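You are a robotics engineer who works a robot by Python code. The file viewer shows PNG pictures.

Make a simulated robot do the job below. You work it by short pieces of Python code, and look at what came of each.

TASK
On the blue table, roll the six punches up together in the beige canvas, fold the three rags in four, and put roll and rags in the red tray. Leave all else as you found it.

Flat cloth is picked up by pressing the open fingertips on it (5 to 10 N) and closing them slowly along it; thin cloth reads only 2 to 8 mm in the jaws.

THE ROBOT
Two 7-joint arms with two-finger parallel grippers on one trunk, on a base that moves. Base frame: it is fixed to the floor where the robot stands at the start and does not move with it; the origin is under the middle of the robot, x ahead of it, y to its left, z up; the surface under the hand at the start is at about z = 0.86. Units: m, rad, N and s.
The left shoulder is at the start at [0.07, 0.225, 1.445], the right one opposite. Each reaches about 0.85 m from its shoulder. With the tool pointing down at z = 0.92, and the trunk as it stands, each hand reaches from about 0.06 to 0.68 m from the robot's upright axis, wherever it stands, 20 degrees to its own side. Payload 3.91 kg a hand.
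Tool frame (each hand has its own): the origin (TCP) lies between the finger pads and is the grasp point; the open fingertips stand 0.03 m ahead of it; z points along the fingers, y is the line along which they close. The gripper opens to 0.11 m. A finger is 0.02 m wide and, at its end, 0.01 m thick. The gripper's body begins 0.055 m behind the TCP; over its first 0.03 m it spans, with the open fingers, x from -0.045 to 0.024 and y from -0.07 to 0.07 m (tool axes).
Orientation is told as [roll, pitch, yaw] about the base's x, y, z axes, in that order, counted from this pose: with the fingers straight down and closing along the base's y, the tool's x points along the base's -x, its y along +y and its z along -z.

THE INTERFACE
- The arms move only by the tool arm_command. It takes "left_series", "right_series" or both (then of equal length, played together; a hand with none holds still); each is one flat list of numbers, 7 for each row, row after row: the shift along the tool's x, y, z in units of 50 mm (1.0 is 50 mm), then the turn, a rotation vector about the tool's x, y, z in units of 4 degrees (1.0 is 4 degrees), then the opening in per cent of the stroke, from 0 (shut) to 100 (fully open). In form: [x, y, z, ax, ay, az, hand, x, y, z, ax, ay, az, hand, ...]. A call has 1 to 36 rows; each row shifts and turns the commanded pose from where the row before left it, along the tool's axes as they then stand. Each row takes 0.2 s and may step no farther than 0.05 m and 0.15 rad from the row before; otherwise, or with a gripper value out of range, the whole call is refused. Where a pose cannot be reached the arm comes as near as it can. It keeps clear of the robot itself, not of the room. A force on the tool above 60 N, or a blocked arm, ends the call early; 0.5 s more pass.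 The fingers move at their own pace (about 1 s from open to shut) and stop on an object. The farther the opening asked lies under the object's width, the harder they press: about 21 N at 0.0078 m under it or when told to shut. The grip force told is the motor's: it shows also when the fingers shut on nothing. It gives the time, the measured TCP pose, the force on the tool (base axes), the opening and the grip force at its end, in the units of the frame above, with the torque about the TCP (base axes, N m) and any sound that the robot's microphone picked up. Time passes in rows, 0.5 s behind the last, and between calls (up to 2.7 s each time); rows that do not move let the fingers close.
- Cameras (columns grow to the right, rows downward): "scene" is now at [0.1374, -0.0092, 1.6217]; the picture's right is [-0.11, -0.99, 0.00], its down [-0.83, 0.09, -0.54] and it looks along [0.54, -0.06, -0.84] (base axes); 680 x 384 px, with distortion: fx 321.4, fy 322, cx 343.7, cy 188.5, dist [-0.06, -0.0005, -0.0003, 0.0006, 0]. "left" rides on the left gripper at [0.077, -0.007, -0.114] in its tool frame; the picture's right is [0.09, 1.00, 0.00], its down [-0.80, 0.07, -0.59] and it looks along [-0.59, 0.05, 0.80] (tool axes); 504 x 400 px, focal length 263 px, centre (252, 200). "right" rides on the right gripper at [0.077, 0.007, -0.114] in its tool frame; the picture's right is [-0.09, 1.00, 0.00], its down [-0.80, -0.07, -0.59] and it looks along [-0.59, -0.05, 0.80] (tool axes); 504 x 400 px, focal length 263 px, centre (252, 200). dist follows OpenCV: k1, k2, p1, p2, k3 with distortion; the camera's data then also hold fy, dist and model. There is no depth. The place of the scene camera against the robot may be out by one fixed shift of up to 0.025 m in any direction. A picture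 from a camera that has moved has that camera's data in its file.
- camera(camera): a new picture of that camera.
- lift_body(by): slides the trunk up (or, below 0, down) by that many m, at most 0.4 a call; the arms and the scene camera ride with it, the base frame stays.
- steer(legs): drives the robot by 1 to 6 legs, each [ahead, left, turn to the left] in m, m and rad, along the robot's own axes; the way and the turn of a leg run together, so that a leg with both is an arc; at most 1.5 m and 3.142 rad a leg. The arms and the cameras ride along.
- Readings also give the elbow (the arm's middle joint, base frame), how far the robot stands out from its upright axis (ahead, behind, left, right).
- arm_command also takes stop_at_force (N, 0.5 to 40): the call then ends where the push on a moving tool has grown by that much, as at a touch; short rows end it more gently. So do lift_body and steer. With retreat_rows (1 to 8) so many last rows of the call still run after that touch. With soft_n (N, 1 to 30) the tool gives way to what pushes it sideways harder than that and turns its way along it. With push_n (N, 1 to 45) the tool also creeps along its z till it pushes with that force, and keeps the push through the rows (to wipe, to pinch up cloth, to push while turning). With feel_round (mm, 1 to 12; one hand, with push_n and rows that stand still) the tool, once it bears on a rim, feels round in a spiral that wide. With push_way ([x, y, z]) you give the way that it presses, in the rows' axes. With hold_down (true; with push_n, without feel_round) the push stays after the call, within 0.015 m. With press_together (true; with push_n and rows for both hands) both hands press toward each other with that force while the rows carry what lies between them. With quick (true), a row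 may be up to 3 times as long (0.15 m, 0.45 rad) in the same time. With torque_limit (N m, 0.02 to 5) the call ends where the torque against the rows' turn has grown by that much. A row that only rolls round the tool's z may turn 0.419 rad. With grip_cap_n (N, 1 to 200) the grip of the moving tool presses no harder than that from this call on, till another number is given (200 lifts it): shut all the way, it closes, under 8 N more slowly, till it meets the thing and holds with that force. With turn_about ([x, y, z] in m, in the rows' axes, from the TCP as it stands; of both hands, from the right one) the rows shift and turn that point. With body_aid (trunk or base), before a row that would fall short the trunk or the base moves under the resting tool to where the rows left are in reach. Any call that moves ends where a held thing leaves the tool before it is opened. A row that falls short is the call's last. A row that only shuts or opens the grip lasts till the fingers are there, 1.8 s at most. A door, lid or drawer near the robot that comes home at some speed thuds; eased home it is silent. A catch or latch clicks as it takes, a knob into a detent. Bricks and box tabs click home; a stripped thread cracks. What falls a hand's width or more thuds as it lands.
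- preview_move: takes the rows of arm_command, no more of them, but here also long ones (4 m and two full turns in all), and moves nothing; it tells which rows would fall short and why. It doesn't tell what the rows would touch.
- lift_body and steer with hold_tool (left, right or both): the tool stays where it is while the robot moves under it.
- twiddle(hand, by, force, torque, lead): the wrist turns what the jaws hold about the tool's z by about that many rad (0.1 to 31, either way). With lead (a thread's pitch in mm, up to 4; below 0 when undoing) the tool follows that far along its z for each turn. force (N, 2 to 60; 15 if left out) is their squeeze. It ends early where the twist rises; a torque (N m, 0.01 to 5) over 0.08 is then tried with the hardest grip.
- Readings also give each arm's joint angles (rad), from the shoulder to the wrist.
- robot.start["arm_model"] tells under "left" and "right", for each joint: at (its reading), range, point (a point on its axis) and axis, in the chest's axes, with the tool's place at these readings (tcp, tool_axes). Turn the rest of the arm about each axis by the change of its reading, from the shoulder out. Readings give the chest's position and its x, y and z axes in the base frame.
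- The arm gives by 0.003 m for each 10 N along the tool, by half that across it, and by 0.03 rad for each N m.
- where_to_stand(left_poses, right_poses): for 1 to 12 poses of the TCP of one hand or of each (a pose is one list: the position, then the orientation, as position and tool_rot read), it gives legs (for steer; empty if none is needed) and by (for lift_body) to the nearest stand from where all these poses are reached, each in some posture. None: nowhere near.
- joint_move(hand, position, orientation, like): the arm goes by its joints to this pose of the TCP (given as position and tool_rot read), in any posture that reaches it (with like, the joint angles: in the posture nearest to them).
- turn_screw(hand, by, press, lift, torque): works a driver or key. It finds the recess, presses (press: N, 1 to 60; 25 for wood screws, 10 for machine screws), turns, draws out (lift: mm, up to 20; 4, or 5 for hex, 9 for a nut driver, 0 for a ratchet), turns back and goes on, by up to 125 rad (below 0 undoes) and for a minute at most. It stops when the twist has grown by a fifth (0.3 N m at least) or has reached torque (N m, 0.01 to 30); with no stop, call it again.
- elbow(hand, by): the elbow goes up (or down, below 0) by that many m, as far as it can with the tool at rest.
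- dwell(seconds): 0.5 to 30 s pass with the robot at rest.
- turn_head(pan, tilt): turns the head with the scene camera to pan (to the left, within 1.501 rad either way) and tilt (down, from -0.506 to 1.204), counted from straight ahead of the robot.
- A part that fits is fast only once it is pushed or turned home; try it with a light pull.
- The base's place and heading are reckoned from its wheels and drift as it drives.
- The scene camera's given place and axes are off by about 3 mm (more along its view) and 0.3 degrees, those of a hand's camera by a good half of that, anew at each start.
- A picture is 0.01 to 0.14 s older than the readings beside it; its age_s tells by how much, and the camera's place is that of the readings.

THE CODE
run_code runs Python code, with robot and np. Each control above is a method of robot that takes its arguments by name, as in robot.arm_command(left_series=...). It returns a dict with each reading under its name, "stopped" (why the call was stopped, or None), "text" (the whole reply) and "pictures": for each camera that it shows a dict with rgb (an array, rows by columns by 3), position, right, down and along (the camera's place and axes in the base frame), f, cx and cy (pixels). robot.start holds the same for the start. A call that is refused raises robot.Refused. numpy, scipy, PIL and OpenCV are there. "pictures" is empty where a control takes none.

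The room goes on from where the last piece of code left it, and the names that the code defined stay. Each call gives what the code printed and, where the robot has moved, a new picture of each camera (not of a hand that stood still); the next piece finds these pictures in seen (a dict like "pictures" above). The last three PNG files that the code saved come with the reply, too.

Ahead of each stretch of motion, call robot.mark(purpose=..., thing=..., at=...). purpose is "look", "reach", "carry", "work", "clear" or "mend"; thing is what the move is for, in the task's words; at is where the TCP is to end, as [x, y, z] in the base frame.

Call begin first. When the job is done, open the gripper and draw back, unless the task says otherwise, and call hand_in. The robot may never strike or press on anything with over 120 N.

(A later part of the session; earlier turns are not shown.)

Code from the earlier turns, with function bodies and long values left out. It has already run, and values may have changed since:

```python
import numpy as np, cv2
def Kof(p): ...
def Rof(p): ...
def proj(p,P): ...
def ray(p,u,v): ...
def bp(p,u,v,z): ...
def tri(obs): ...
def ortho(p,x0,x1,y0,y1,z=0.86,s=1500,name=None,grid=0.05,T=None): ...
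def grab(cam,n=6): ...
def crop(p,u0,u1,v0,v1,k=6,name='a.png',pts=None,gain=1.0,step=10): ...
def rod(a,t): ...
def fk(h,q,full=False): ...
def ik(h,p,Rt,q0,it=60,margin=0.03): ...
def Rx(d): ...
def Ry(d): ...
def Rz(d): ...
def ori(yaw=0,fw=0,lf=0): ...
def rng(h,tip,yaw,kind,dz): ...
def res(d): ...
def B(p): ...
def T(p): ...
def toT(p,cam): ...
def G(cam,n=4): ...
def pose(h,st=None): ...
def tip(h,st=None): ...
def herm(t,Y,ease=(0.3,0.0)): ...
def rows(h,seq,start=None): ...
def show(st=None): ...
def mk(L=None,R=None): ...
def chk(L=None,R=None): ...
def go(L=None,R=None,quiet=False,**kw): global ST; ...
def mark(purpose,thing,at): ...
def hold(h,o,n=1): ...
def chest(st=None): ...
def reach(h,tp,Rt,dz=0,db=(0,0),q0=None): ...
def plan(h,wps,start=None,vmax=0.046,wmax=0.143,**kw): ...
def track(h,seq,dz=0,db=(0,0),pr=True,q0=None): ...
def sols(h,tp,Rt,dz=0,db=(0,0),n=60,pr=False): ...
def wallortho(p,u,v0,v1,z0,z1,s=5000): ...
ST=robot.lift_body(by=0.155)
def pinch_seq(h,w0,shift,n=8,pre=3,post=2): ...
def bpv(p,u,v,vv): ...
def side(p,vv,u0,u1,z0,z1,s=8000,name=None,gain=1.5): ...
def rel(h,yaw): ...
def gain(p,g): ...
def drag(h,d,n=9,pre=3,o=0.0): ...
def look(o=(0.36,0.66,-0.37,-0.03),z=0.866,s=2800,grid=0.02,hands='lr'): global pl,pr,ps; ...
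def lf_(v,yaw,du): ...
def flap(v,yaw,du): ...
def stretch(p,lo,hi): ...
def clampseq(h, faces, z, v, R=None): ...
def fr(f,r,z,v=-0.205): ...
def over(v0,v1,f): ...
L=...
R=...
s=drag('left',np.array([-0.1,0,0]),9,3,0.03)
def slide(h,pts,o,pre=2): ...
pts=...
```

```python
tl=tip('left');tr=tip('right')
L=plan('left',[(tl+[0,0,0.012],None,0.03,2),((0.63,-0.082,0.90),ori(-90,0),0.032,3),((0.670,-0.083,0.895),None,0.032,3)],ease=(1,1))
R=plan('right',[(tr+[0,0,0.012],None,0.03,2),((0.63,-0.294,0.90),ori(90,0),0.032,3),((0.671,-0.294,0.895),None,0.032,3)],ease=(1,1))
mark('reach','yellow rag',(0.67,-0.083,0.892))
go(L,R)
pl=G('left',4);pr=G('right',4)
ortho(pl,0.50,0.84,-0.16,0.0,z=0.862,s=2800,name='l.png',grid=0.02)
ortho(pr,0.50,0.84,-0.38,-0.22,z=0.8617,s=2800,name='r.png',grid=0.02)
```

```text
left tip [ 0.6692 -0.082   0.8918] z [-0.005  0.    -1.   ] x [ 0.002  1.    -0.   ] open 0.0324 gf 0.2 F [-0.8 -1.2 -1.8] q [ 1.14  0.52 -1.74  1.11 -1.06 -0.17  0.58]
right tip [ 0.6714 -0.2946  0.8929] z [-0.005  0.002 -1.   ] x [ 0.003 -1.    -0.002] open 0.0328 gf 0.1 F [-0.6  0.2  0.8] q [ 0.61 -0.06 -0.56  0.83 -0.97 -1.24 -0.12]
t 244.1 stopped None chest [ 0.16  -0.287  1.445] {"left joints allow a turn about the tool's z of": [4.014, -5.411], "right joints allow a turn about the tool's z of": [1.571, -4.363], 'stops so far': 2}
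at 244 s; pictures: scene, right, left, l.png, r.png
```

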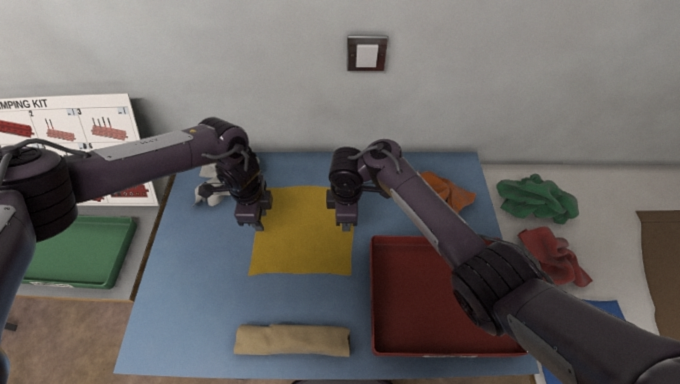

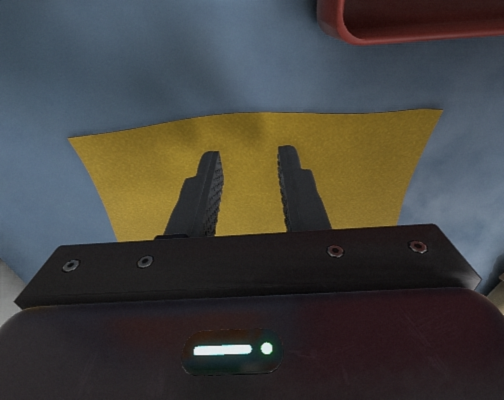

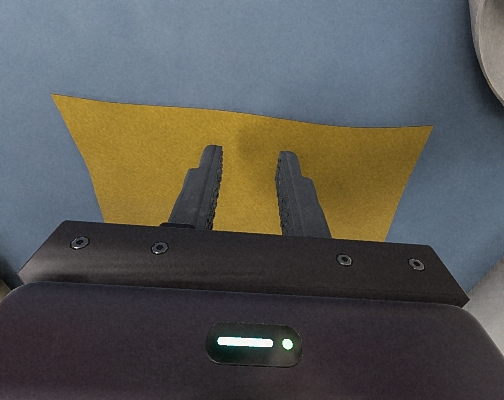

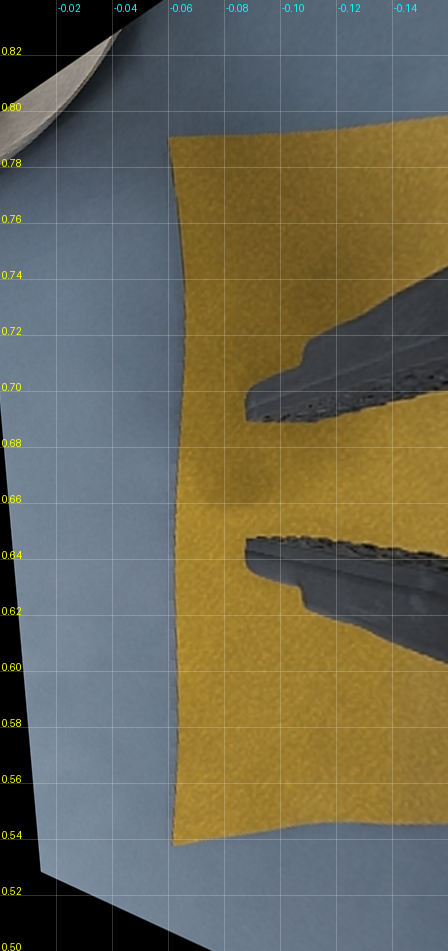

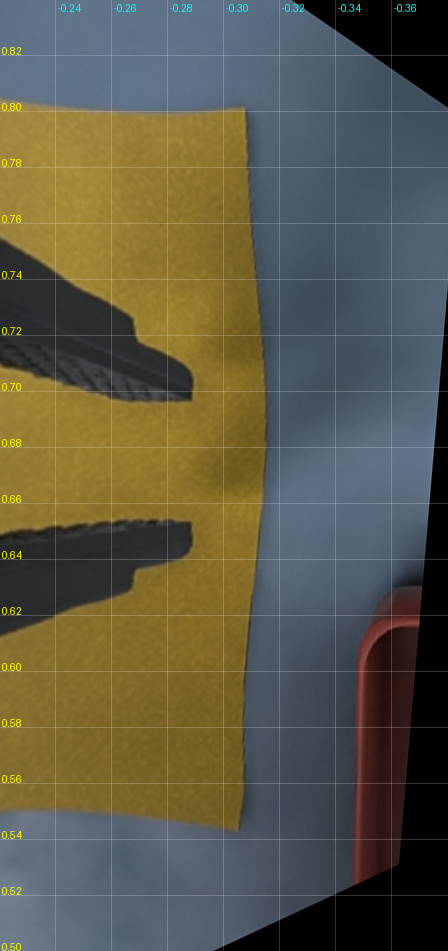

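```python
w0=0.032
L=plan('left',[((0.667,-0.079,0.8645),ori(-90,0),w0,4)],ease=(1,1))
R=plan('right',[((0.672,-0.297,0.8642),ori(90,0),w0,4)],ease=(1,1))
go(L,R,quiet=True)
mark('work','yellow rag',(0.667,-0.079,0.892))
go(pinch_seq('left',w0,np.zeros(3)),pinch_seq('right',w0,np.zeros(3)),push_n=7)
ol,orr=ST['left_opening'],ST['right_opening']
if ol>0.0012 and orr>0.0012:
    L=plan('left',[((0.667,-0.079,0.90),None,0.0,3),((0.660,-0.078,0.99),ori(-90,12),0.0,6)],ease=(1,1))
    R=plan('right',[((0.672,-0.297,0.90),None,0.0,3),((0.662,-0.298,0.99),ori(90,12),0.0,6)],ease=(1,1))
    track('left',L);track('right',R)
    go(L,R)
look(o=(0.50,0.86,-0.38,-0.02),z=0.861,s=2600)
```

```text
left tip [ 0.6668 -0.0792  0.8619] z [ 0.005  0.002 -1.   ] x [0.002 1.    0.002] open 0.0029 gf 4.0 F [ 0.3 -1.5  7.5] q [ 1.08  0.47 -1.75  1.01 -0.99 -0.17  0.53]
right tip [ 0.6729 -0.2966  0.8616] z [ 0.009 -0.003 -1.   ] x [-0.002 -1.     0.003] open 0.0023 gf 8.3 F [-1.6  0.6  7.1] q [ 0.64 -0.06 -0.66  0.71 -0.83 -1.12 -0.2 ]
t 255.3 stopped None chest [ 0.157 -0.288  1.445] {'left_mean force': [1.06, -1.06, 6.73], 'right_mean force': [-1.33, 0.19, 6.8], "left joints allow a turn about the tool's z of": [4.014, -5.236], "right joints allow a turn about the tool's z of": [1.571, -4.189], 'stops so far': 2}
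left min J6 -0.40 max err 0.2 last [ 1.24  0.8  -1.67  1.63 -1.09 -0.4   0.75  0.22]
right min J6 -1.52 max err 0.0 last [ 0.43 -0.05 -0.43  1.34 -1.24 -1.52  0.09  0.02]
left tip [ 0.66   -0.0778  0.9864] z [ 0.201  0.    -0.98 ] x [-0.002  1.     0.   ] open 0.0025 gf 3.8 F [-0.5 -0.2 -1.4] q [ 1.22  0.8  -1.64  1.64 -1.1  -0.41  0.75]
right tip [ 0.6614 -0.2993  0.9865] z [ 0.201 -0.003 -0.98 ] x [-0.004 -1.     0.002] open 0.0021 gf 7.7 F [-0.4 -0.8 -0.1] q [ 0.41 -0.05 -0.42  1.35 -1.24 -1.54  0.09]
t 257.7 stopped None chest [ 0.159 -0.287  1.445] {"left joints allow a turn about the tool's z of": [4.014, -2.443], "right joints allow a turn about the tool's z of": [4.712, -3.316], 'stops so far': 2}
at 260 s; pictures: scene, right, left, o.png, l.png, r.png
```

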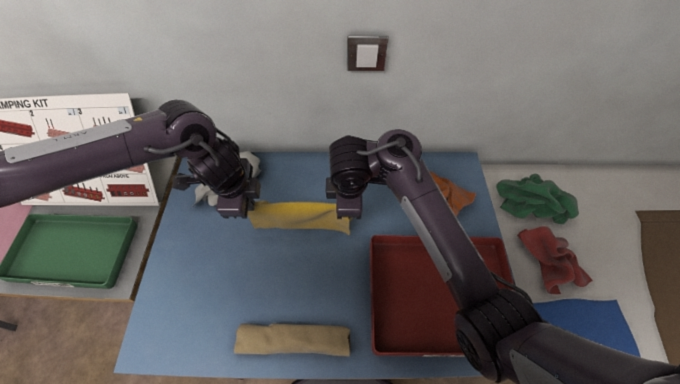

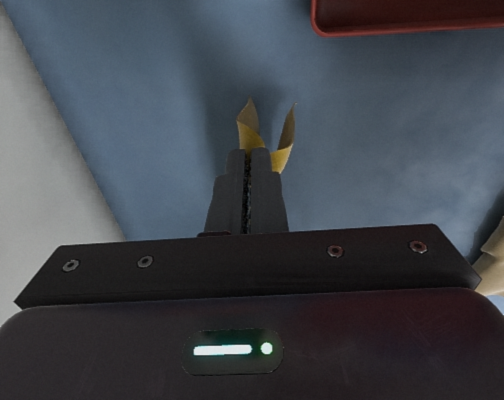

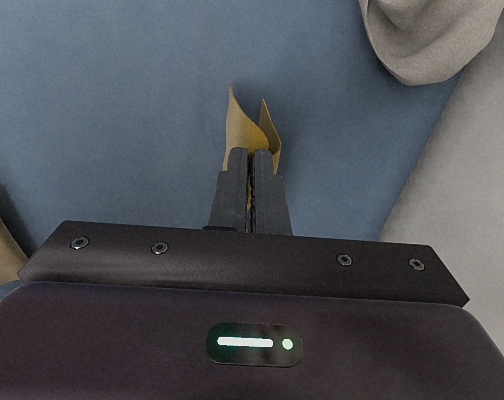

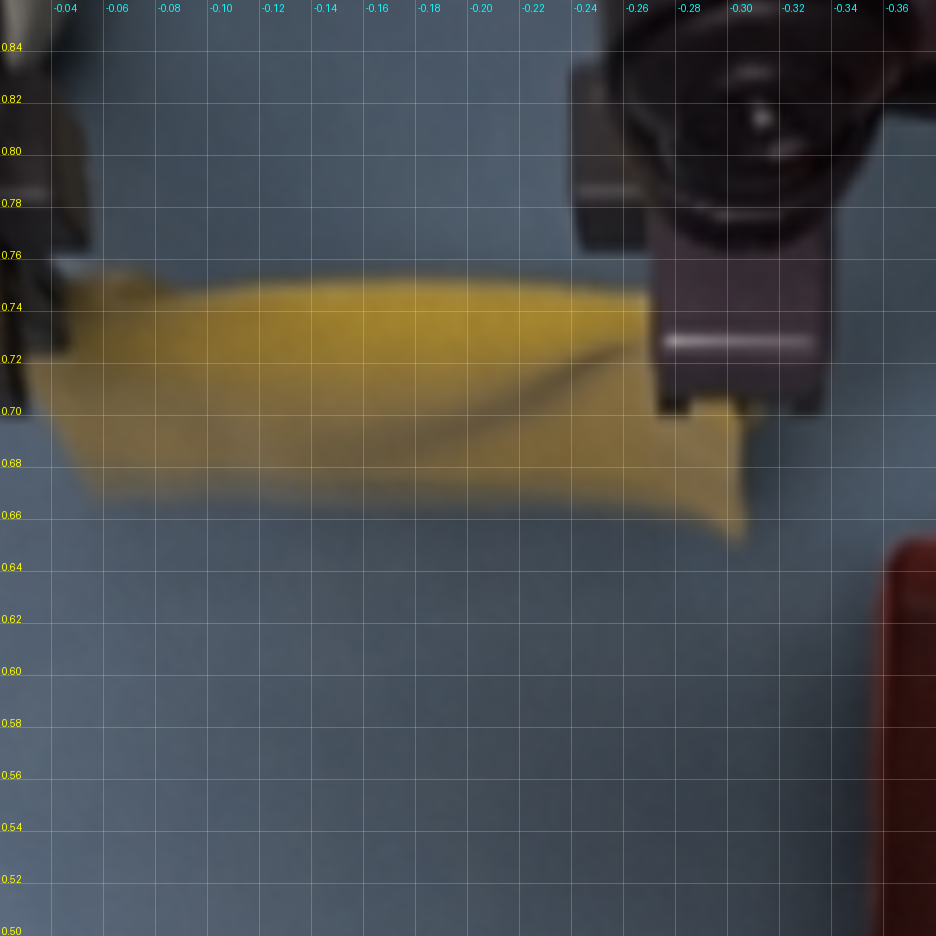

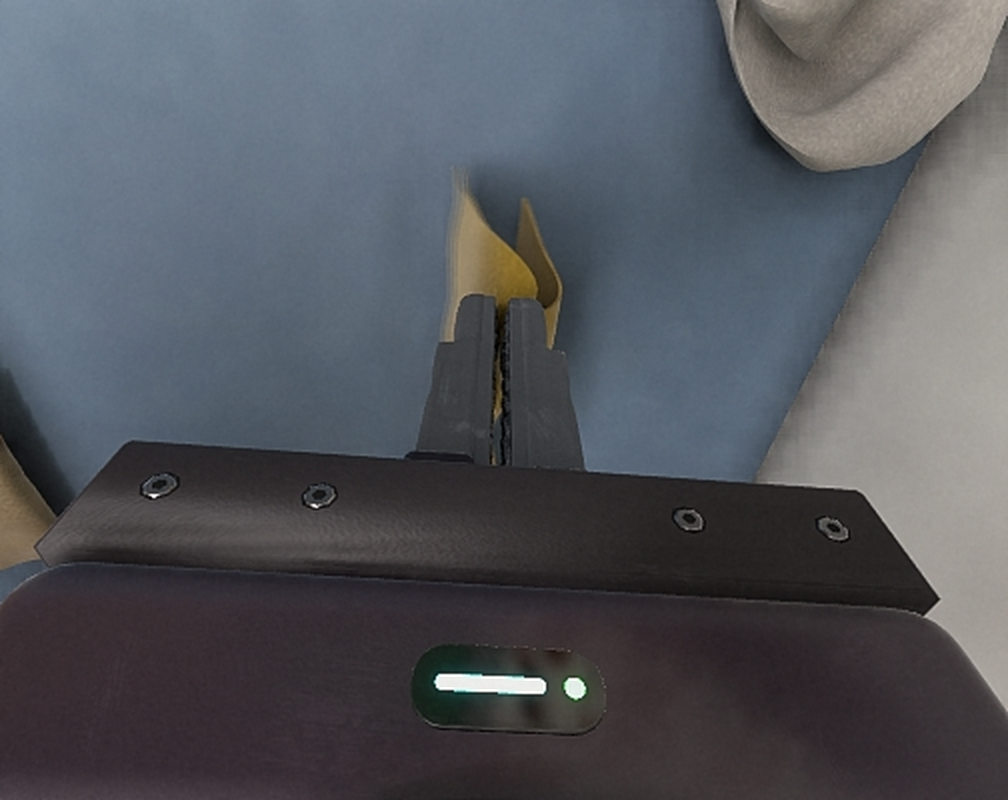

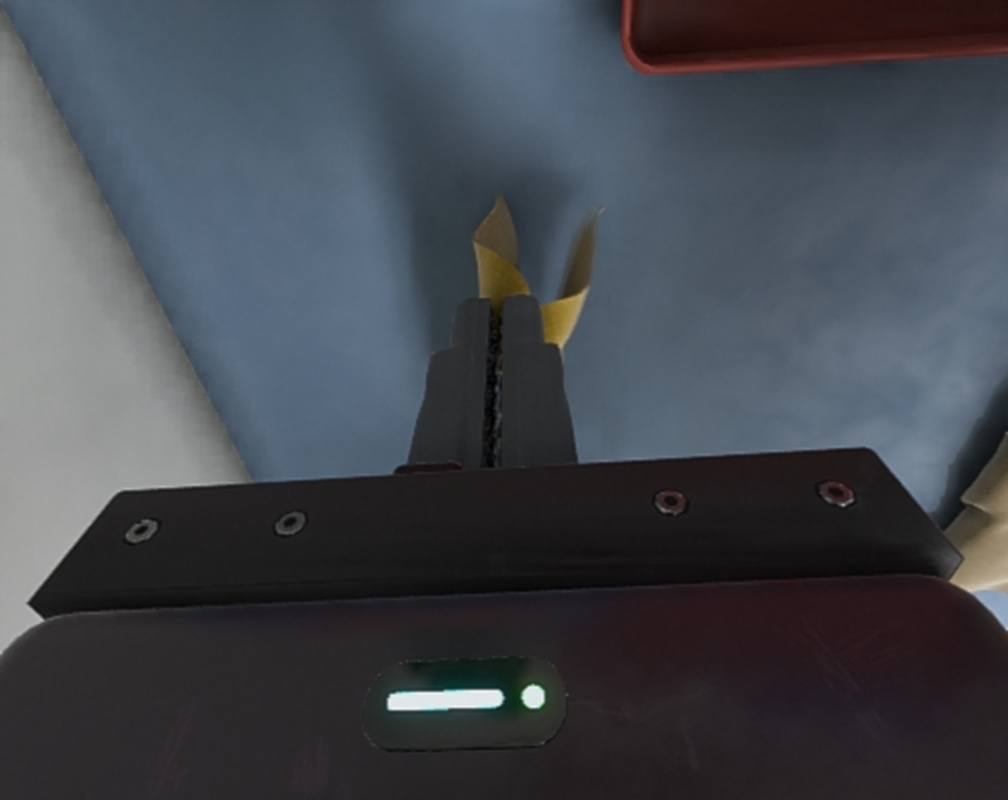

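```python
def laydown(v,yaw,u0,u1,H,z0=0.86,fw0=14,fw1=35,rel=True,n=(2,3,3,3,2)):
    # u0 start, u1 end, H hanging length
    D=u0-u1
    w=[((u0-0.17*D,v,z0+H),ori(yaw,fw0+2),0.0,n[0]),((u0-0.42*D,v,z0+0.76*H),ori(yaw,fw0+0.35*(fw1-fw0)),0.0,n[1]),((u0-0.72*D,v,z0+0.42*H),ori(yaw,fw0+0.7*(fw1-fw0)),0.0,n[2]),((u0-0.93*D,v,z0+0.022),ori(yaw,fw1),0.0,n[3]),((u1,v,z0+0.013),ori(yaw,fw1),0.0,n[4])]
    return w
L=plan('left',laydown(-0.076,-90,0.66,0.515,0.112),ease=(1,1))
R=plan('right',laydown(-0.301,90,0.661,0.515,0.112),ease=(1,1))
track('left',L);track('right',R)
mark('work','yellow rag',(0.498,-0.076,0.898))
go(L,R)
look(o=(0.44,0.80,-0.38,-0.02),z=0.863,s=2600)
```

```text
left min J6 -0.90 max err 0.1 last [ 0.88  0.92 -2.22  1.86  0.42 -0.9   0.05  0.11]
right min J6 -1.47 max err 0.1 last [ 0.78  0.39 -2.01  1.67  0.02 -1.25  0.38  0.12]
left tip [ 0.5154 -0.0769  0.8729] z [ 0.578 -0.001 -0.816] x [-0.002  1.    -0.003] open 0.0025 gf 2.7 F [ 0.3 -0.2 -2.6] q [ 0.86  0.93 -2.2   1.87  0.44 -0.9   0.02]
right tip [ 0.5151 -0.3003  0.8736] z [ 0.572  0.005 -0.82 ] x [ 0.001 -1.    -0.005] open 0.0021 gf 7.4 F [ 1.9 -0.3  0.7] q [ 0.78  0.4  -2.    1.68  0.03 -1.25  0.37]
t 263.1 stopped None chest [ 0.157 -0.287  1.444] {"left joints allow a turn about the tool's z of": [3.316, -4.712], "right joints allow a turn about the tool's z of": [4.712, -4.887], 'stops so far': 2}
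at 263 s; pictures: scene, right, left, o.png, l.png, r.png
```

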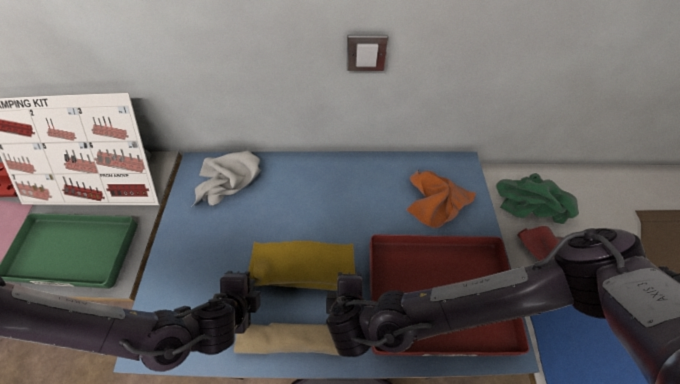

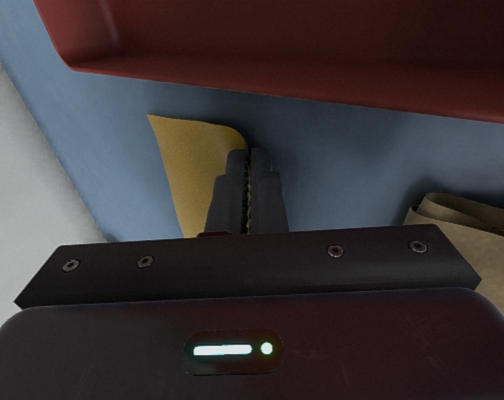

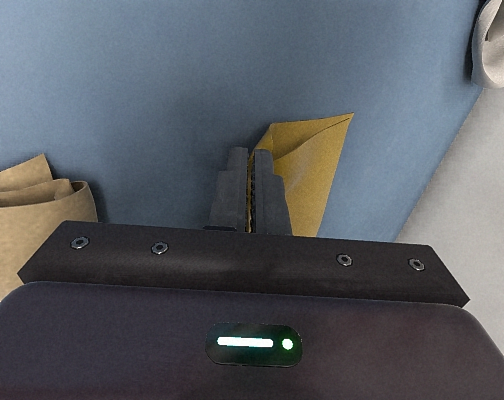

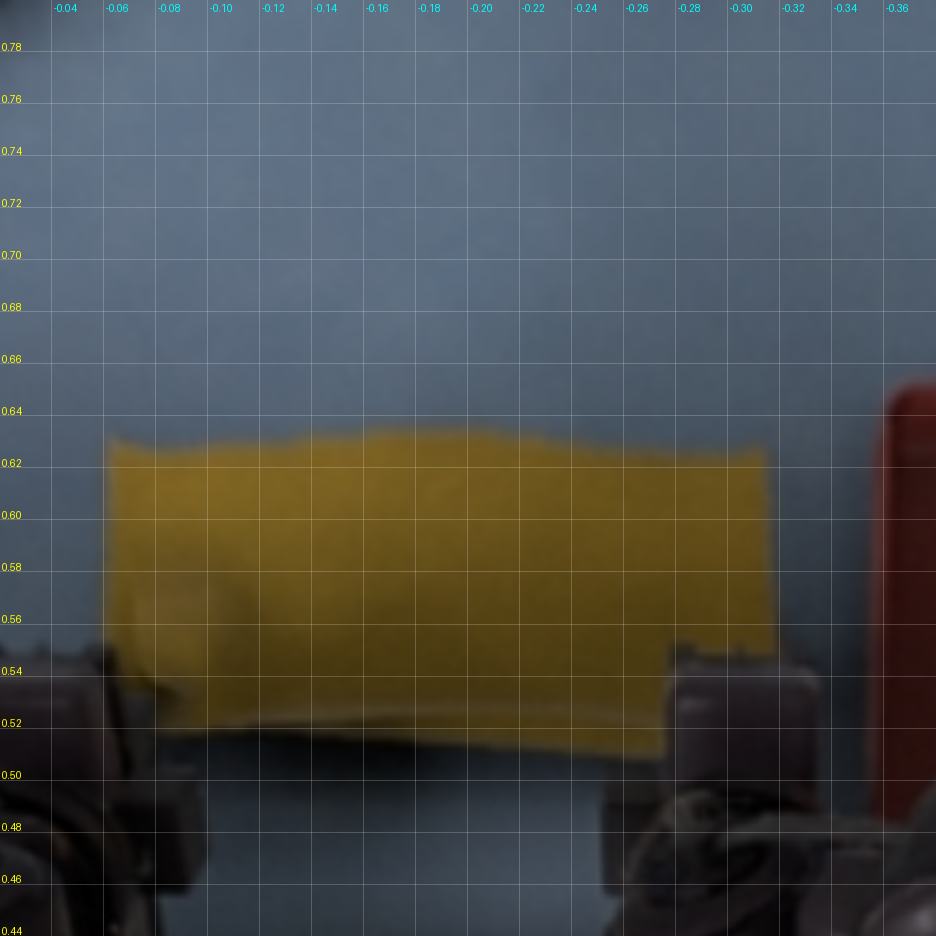

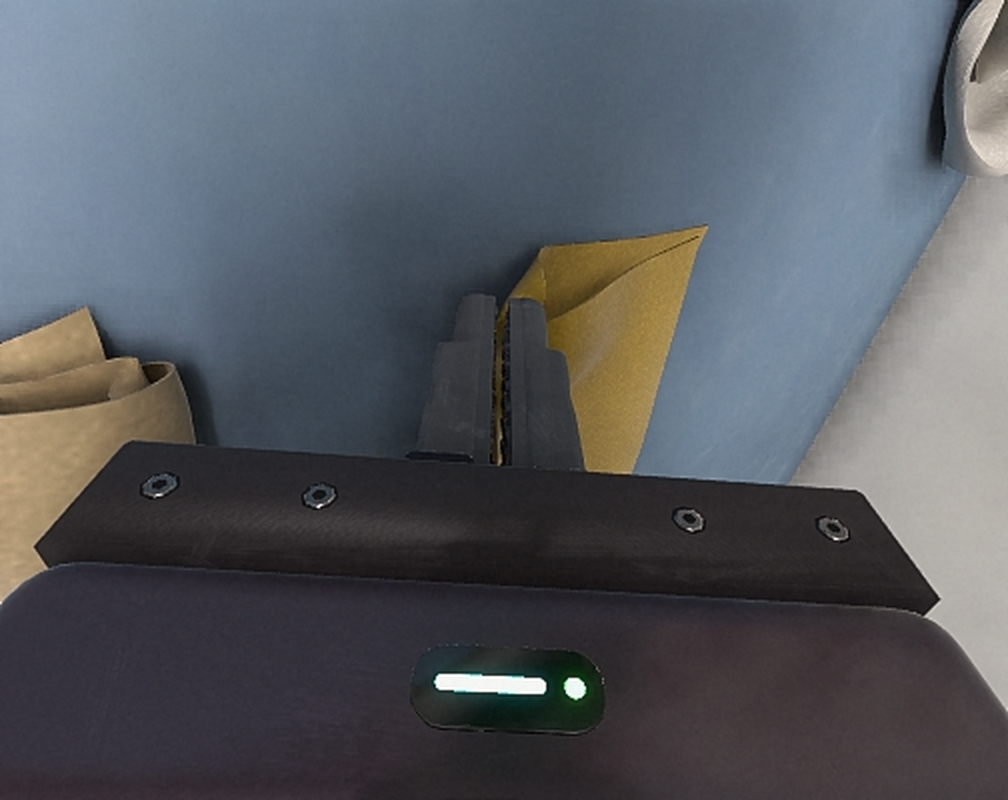

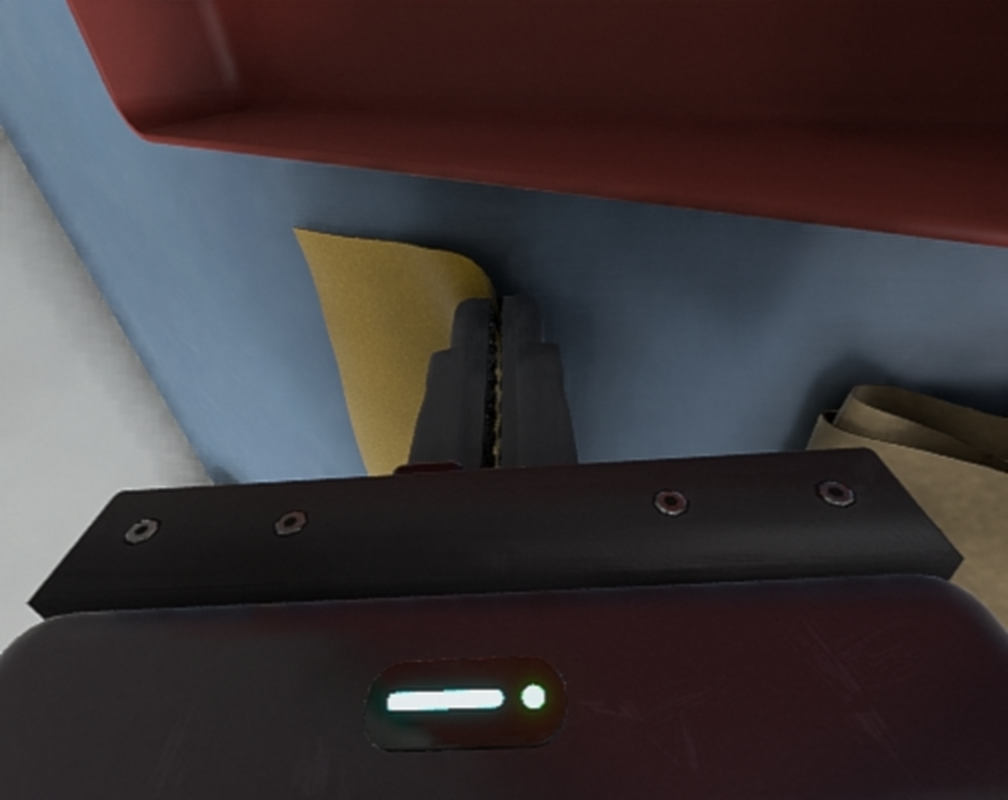

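```python
print(np.round(Rz(90),2)[0], np.round(Rz(np.pi/2),2)[0])
from scipy.spatial.transform import Rotation as Rot
def rx(a): return Rot.from_euler('x',a,degrees=True).as_matrix()
def ry(a): return Rot.from_euler('y',a,degrees=True).as_matrix()
def rz(a): return Rot.from_euler('z',a,degrees=True).as_matrix()
def pair(c,psi,fw,half,lam=9,lamR=None):
    c=np.array(c,float); lamR=lam if lamR is None else lamR
    M=rz(psi)@ry(-fw)
    return (c+M@np.array([0,half,0]), M@ori(-90,0,-lam)), (c-M@np.array([0,half,0]), M@ori(90,0,lamR))
def pplan(wps,ease=(1,1),lam=9,lamR=None):
    # wps: (c,psi,fw,half,open,n)
    Lw=[];Rw=[]
    for c,psi,fw,half,o,n in wps:
        (a,A),(b,Bm)=pair(c,psi,fw,half,lam,lamR); Lw.append((a,A,o,n)); Rw.append((b,Bm,o,n))
    return Lw,Rw
(a,A),(b,Bm)=pair((0.569,-0.188,0.90),-90,0,0.0475)
print(np.round(a,3),np.round(A[:,2],2),np.round(A[:,0],2),np.round(b,3),np.round(Bm[:,2],2),np.round(Bm[:,0],2))
tl=tip('left');tr=tip('right')
relL=[(tl+[-0.001,0,0.002],None,0.02,2),(tl+[-0.014,0,0.012],None,0.022,2),(tl+[-0.005,0,0.06],ori(-95,26),0.03,3)]
relR=[(tr+[-0.001,0,0.002],None,0.02,2),(tr+[-0.014,0,0.012],None,0.022,2),(tr+[-0.012,0,0.06],ori(85,30),0.03,3)]
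L=plan('left',relL+[((0.60,-0.10,0.93),ori(-140,6),0.034,7),(a,A,0.036,7)],ease=(0,1))
R=plan('right',relR+[((0.50,-0.265,0.925),ori(42,20),0.034,7),(b,Bm,0.036,7)],ease=(0,1))
print(len(L),len(R)); track('left',L);track('right',R)
print(chk(L,R)['text'])
```

```text
[ 0. -1.  0.] [ 1.   -0.03  0.  ]
[ 0.616 -0.188  0.9  ] [-0.16 -0.   -0.99] [ 0.99  0.   -0.16] [ 0.522 -0.188  0.9  ] [ 0.16  0.   -0.99] [-0.99  0.   -0.16]
21 21
left min J6 -0.94 max err 0.3 last [ 1.24  0.24 -1.95  1.09 -1.12  0.04 -0.69  0.03]
right min J6 -1.46 max err 0.1 last [ 0.15 -0.05 -1.01  1.4   0.24 -1.44  0.78  0.  ]
left 21 rows; max step 0.023 m 0.137 rad
right 21 rows; max step 0.022 m 0.128 rad
every row is in reach
every row is in reach
at 263 s; pictures: scene
```

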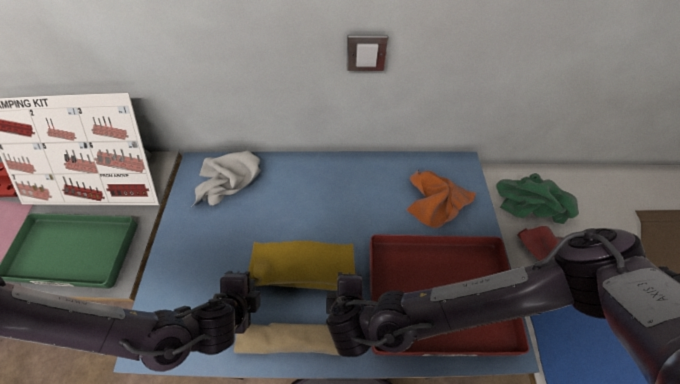

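```python
mark('clear','yellow rag',(0.497,-0.077,0.96))
go(plan('left',relL,ease=(0,1)),plan('right',relR,ease=(0,1)))
look(o=(0.44,0.70,-0.36,-0.02),z=0.863,s=2800)
```

```text
left tip [ 0.51   -0.0765  0.9335] z [ 0.44  -0.    -0.898] x [0.082 0.996 0.04 ] open 0.0306 gf 0.0 F [ 1.5 -0.5 -1.8] q [ 0.88  1.12 -1.89  2.1  -0.22 -0.93  0.22]
right tip [ 0.5029 -0.3006  0.933 ] z [ 0.502 -0.003 -0.865] x [-0.074 -0.996 -0.04 ] open 0.0302 gf 0.1 F [ 2.6 -1.6  0.1] q [ 0.6   0.53 -1.67  1.9  -0.12 -1.37  0.3 ]
t 266.5 stopped None chest [ 0.156 -0.287  1.445] {"left joints allow a turn about the tool's z of": [3.665, -4.887], "right joints allow a turn about the tool's z of": [4.887, -5.236], 'stops so far': 2}
at 266 s; pictures: scene, right, left, o.png, l.png, r.png
```

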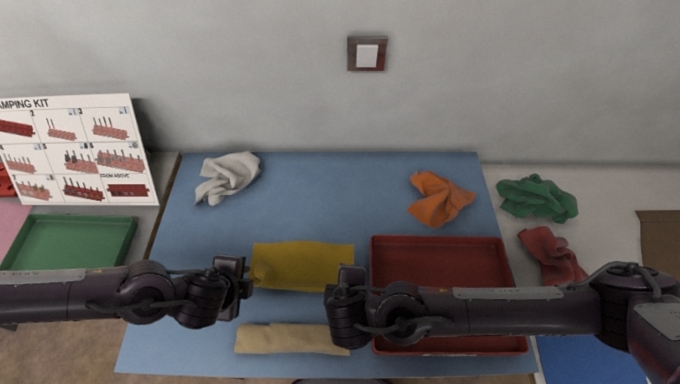

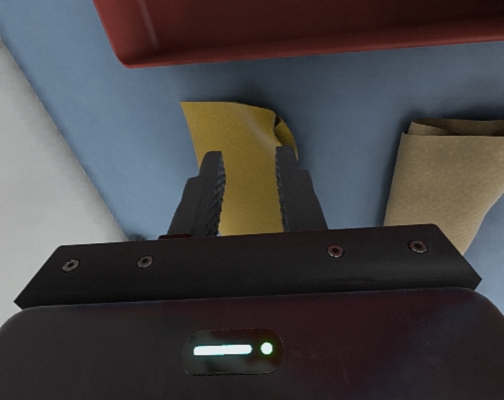

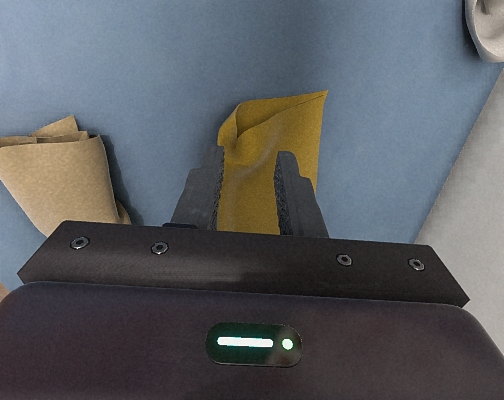

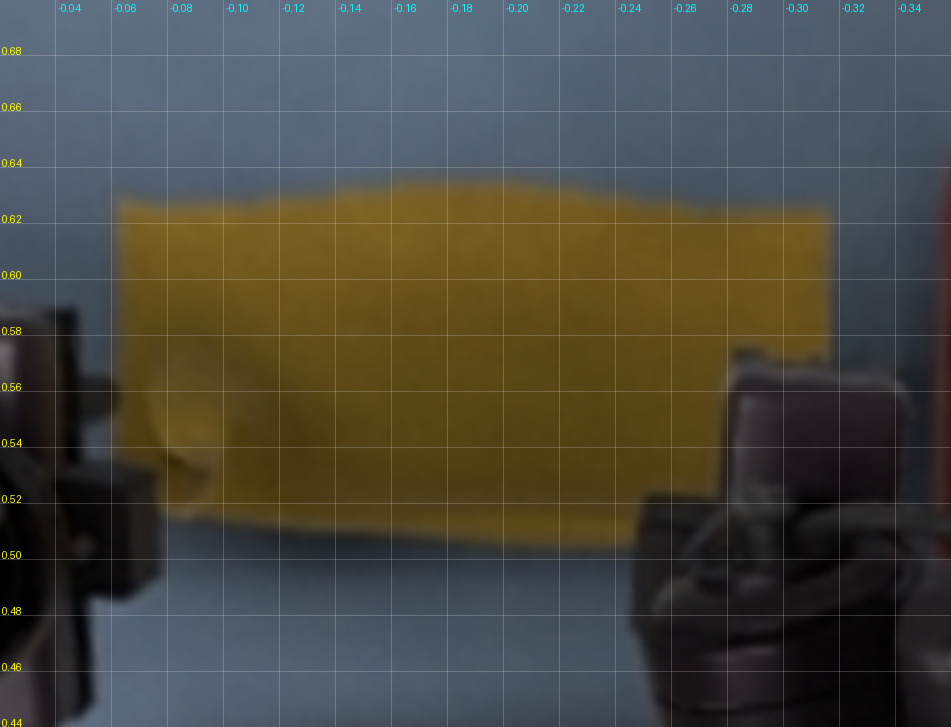

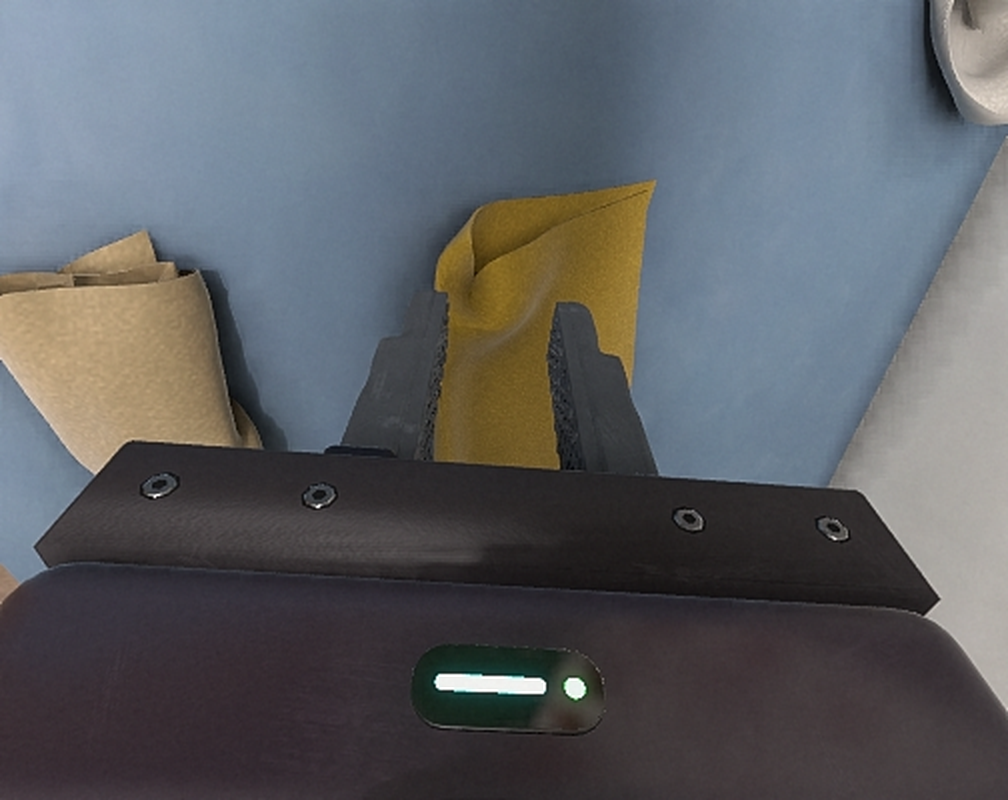

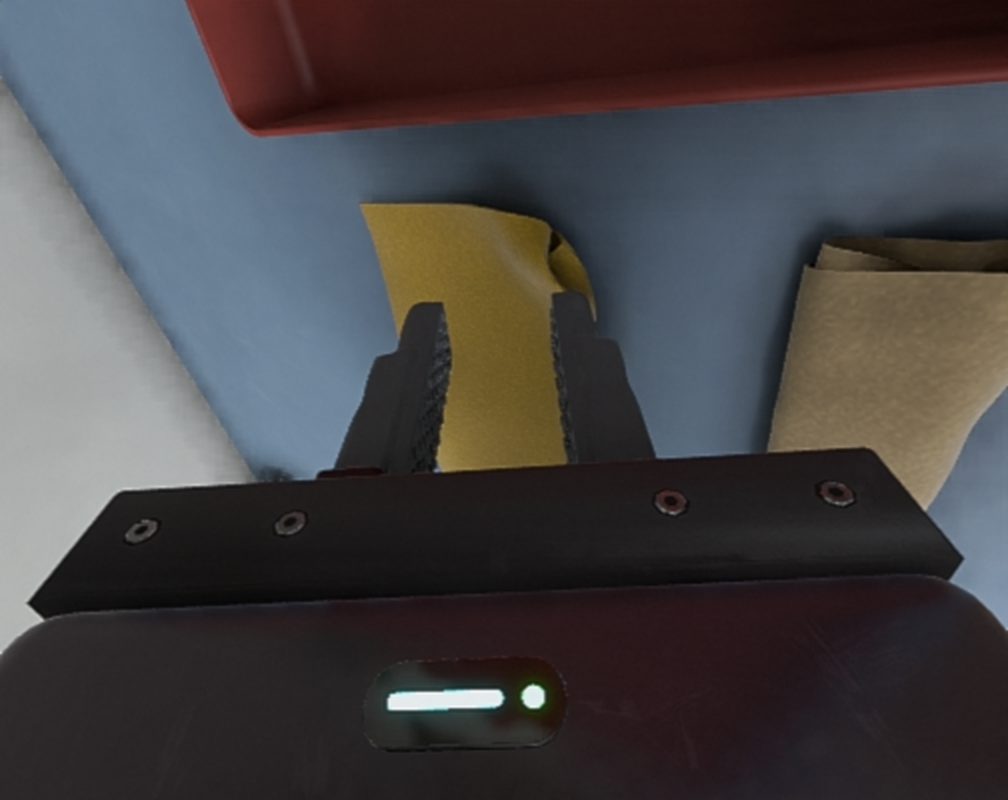

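```python
(a,A),(b,Bm)=pair((0.571,-0.1885,0.893),-90,0,0.0485)
L=plan('left',[((0.60,-0.10,0.925),ori(-140,6),0.034,7),(a,A,0.036,7)],ease=(1,1))
R=plan('right',[((0.50,-0.265,0.92),ori(42,20),0.034,7),(b,Bm,0.036,7)],ease=(1,1))
track('left',L);track('right',R)
mark('reach','yellow rag',(0.624,-0.1885,0.894))
go(L,R)
pl=G('left',4);pr=G('right',4)
ortho(pl,0.54,0.70,-0.36,-0.02,z=0.8635,s=2800,name='l.png',grid=0.02)
ortho(pr,0.44,0.60,-0.36,-0.02,z=0.8635,s=2800,name='r.png',grid=0.02)
```

```text
left min J6 -0.85 max err 0.1 last [ 1.19  0.23 -1.88  1.02 -1.15 -0.   -0.75  0.04]
right min J6 -1.44 max err 0.0 last [ 0.15 -0.06 -1.    1.37  0.24 -1.42  0.77  0.  ]
left tip [ 0.6204 -0.1884  0.8928] z [-0.161 -0.001 -0.987] x [ 0.987  0.005 -0.161] open 0.0365 gf 0.0 F [-0.2  0.9 -2.3] q [ 1.19  0.24 -1.88  1.04 -1.16 -0.01 -0.74]
right tip [ 0.5221 -0.1882  0.8935] z [ 0.156  0.004 -0.988] x [-0.988  0.005 -0.156] open 0.0361 gf 0.1 F [ 0.  -0.2 -0.3] q [ 0.15 -0.05 -1.02  1.4   0.25 -1.42  0.77]
t 269.9 stopped None chest [ 0.158 -0.287  1.444] {"left joints allow a turn about the tool's z of": [2.618, -4.189], "right joints allow a turn about the tool's z of": [0.698, -6.283], 'stops so far': 2}
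at 270 s; pictures: scene, right, left, l.png, r.png
```

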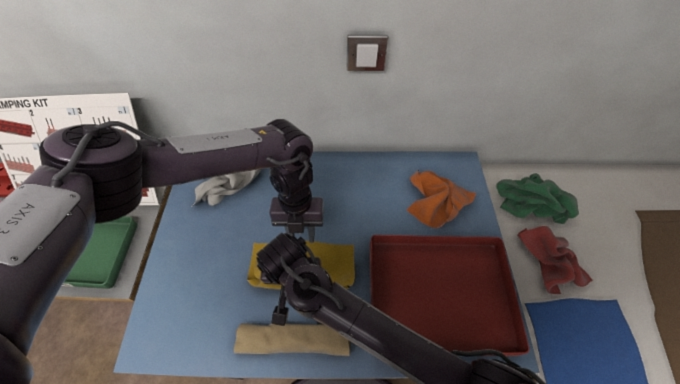

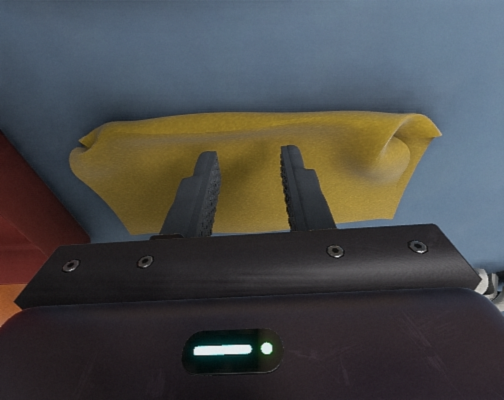

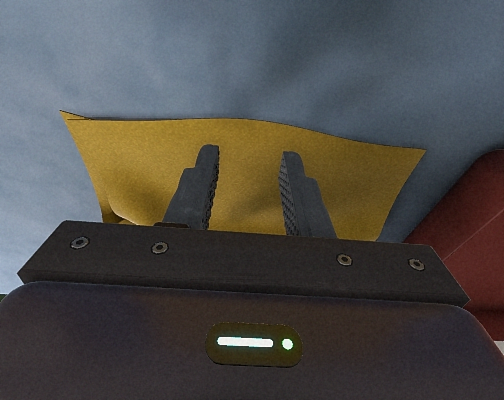

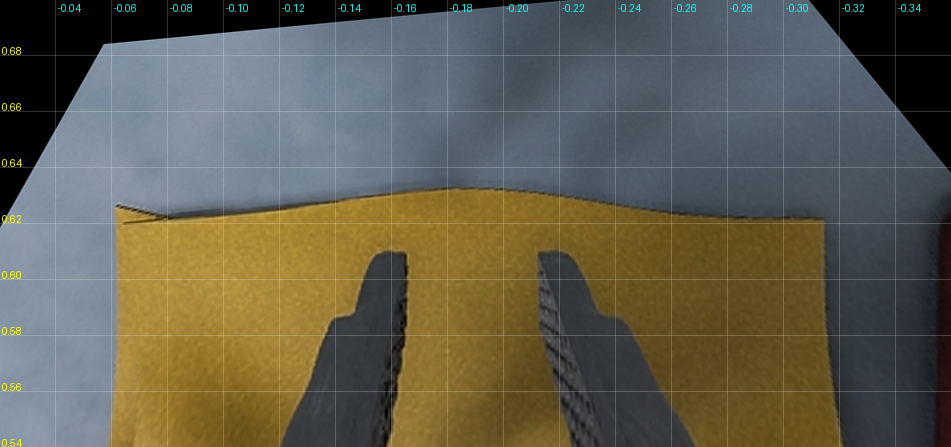

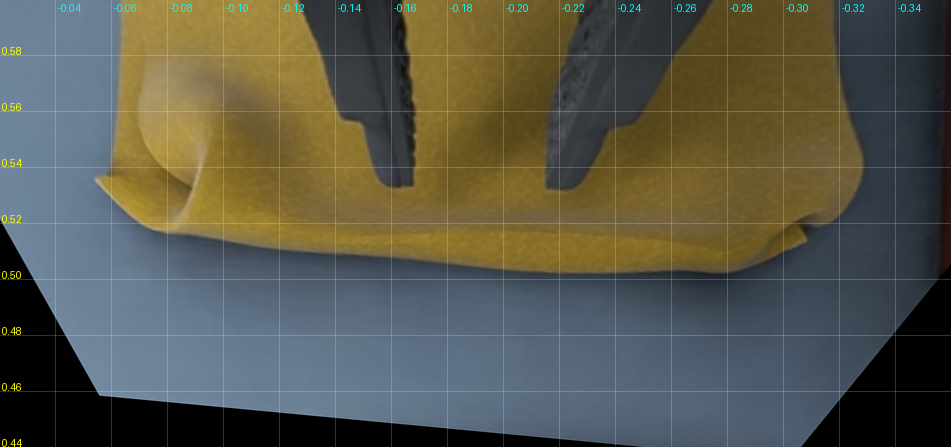

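```python
w0=0.040
(a,A),(b,Bm)=pair((0.569,-0.1885,0.8675),-90,0,0.0485)
go(plan('left',[(a,A,w0,4)],ease=(1,1)),plan('right',[(b,Bm,w0,4)],ease=(1,1)),quiet=True)
mark('work','yellow rag',(0.622,-0.1885,0.893))
go(pinch_seq('left',w0,np.zeros(3),n=9),pinch_seq('right',w0,np.zeros(3),n=9),push_n=7)
look(o=(0.44,0.70,-0.36,-0.02),z=0.863,s=2800)
```

```text
left tip [ 0.6168 -0.1885  0.8633] z [-0.149 -0.001 -0.989] x [ 0.989  0.004 -0.149] open 0.0026 gf 20.9 F [0.5 0.5 6.5] q [ 1.14  0.2  -1.9   0.96 -1.1  -0.01 -0.77]
right tip [ 0.5221 -0.1878  0.8639] z [ 0.156 -0.001 -0.988] x [-0.988 -0.007 -0.156] open 0.0 gf 16.5 F [ 0.7 -1.4  7.8] q [ 0.15 -0.08 -1.    1.28  0.24 -1.34  0.77]
t 276.7 stopped None chest [ 0.156 -0.288  1.444] {'left_mean force': [0.28, 0.35, 6.28], 'right_mean force': [0.71, -0.33, 6.44], "left joints allow a turn about the tool's z of": [2.618, -5.411], "right joints allow a turn about the tool's z of": [0.349, -6.109], 'stops so far': 2}
at 277 s; pictures: scene, right, left, o.png, l.png, r.png
```

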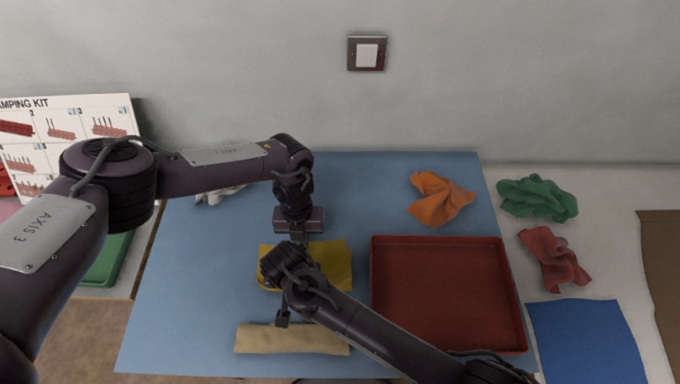

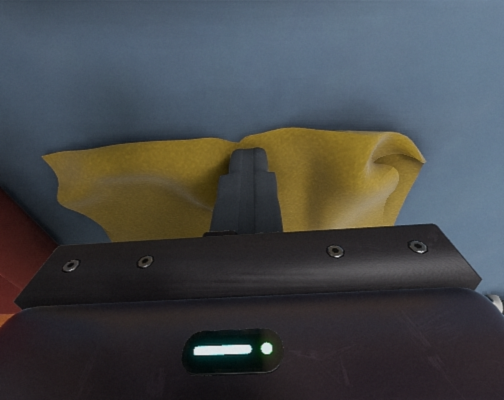

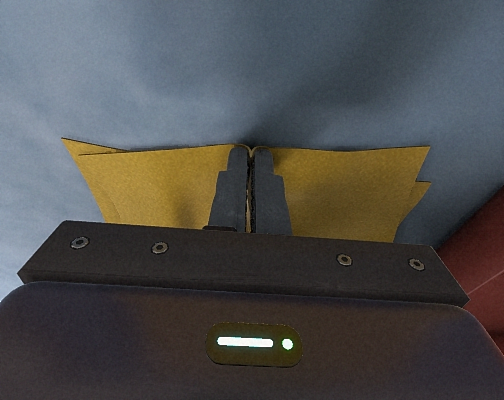

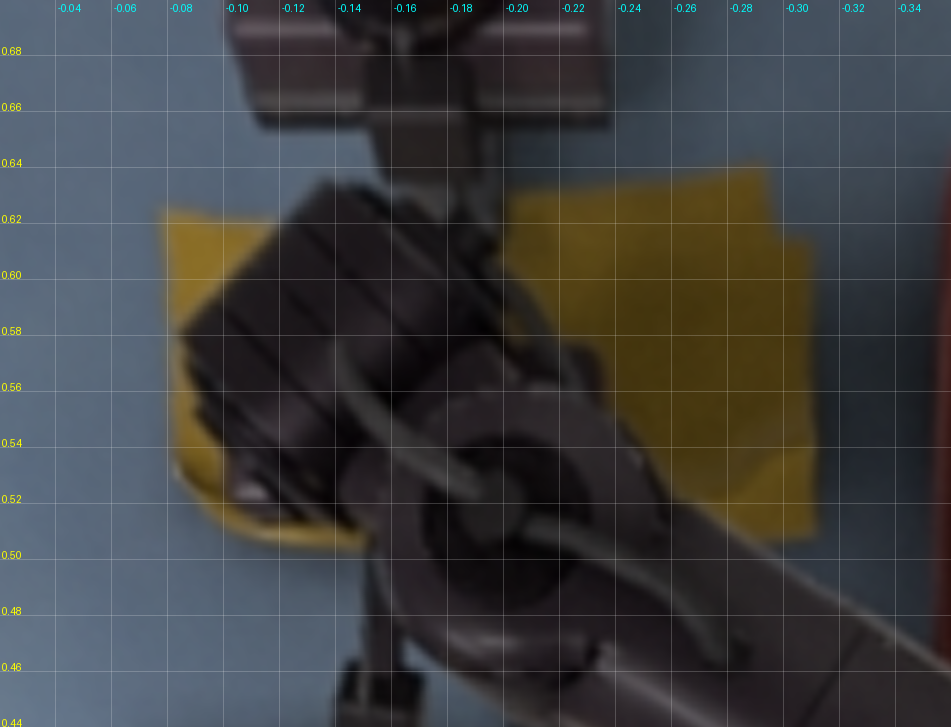

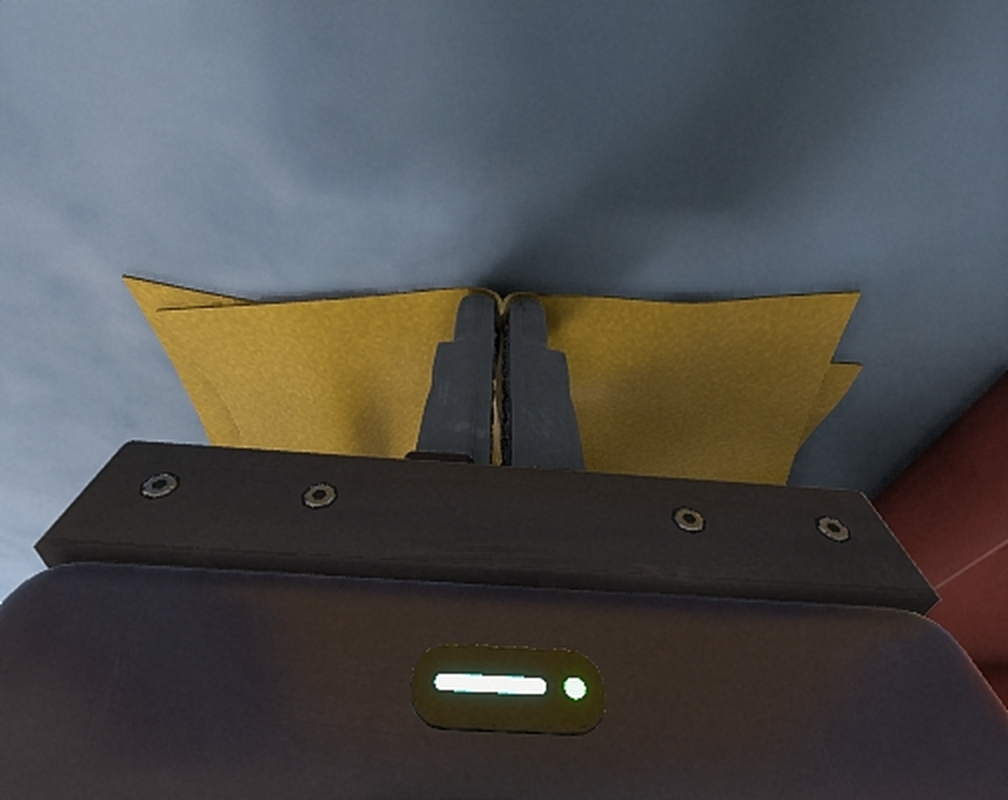

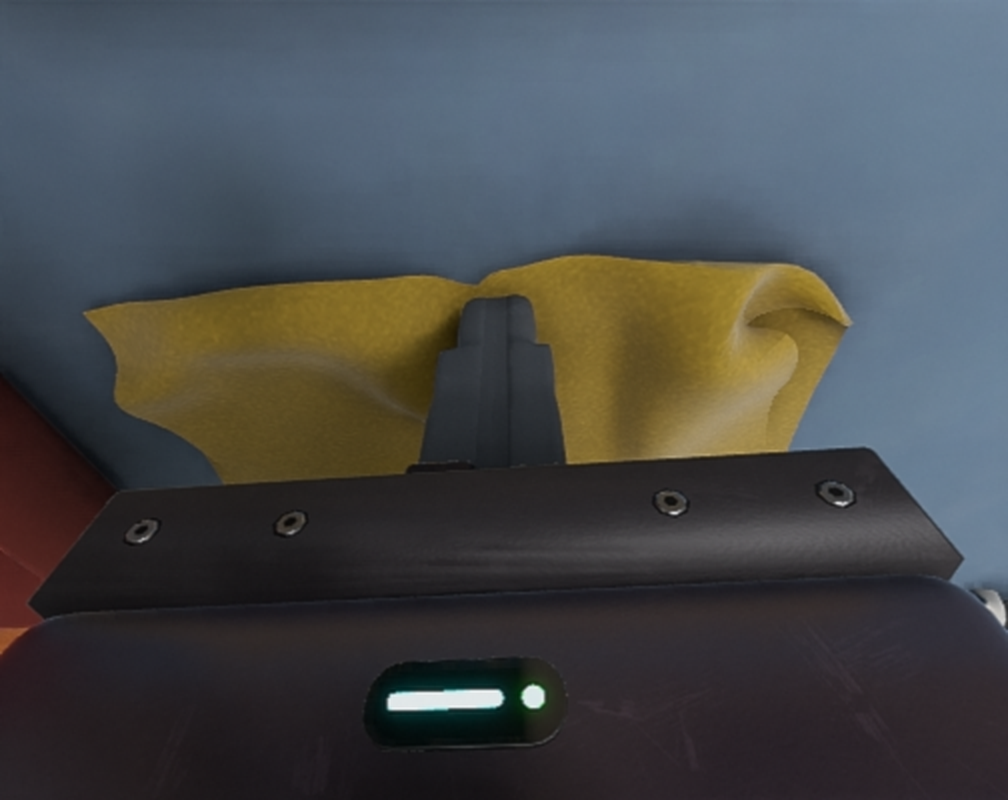

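```python
pl=G('left',10);pr=G('right',10)
crop(pl,205,295,125,240,k=8,name='l.png',gain=3.0)
crop(pr,170,330,115,245,k=6,name='r.png',gain=2.0)
ps=G('scene',8)
crop(ps,240,370,215,305,k=8,name='o.png',gain=1.8)
```

```text
at 277 s; pictures: l.png, r.png, o.png
```

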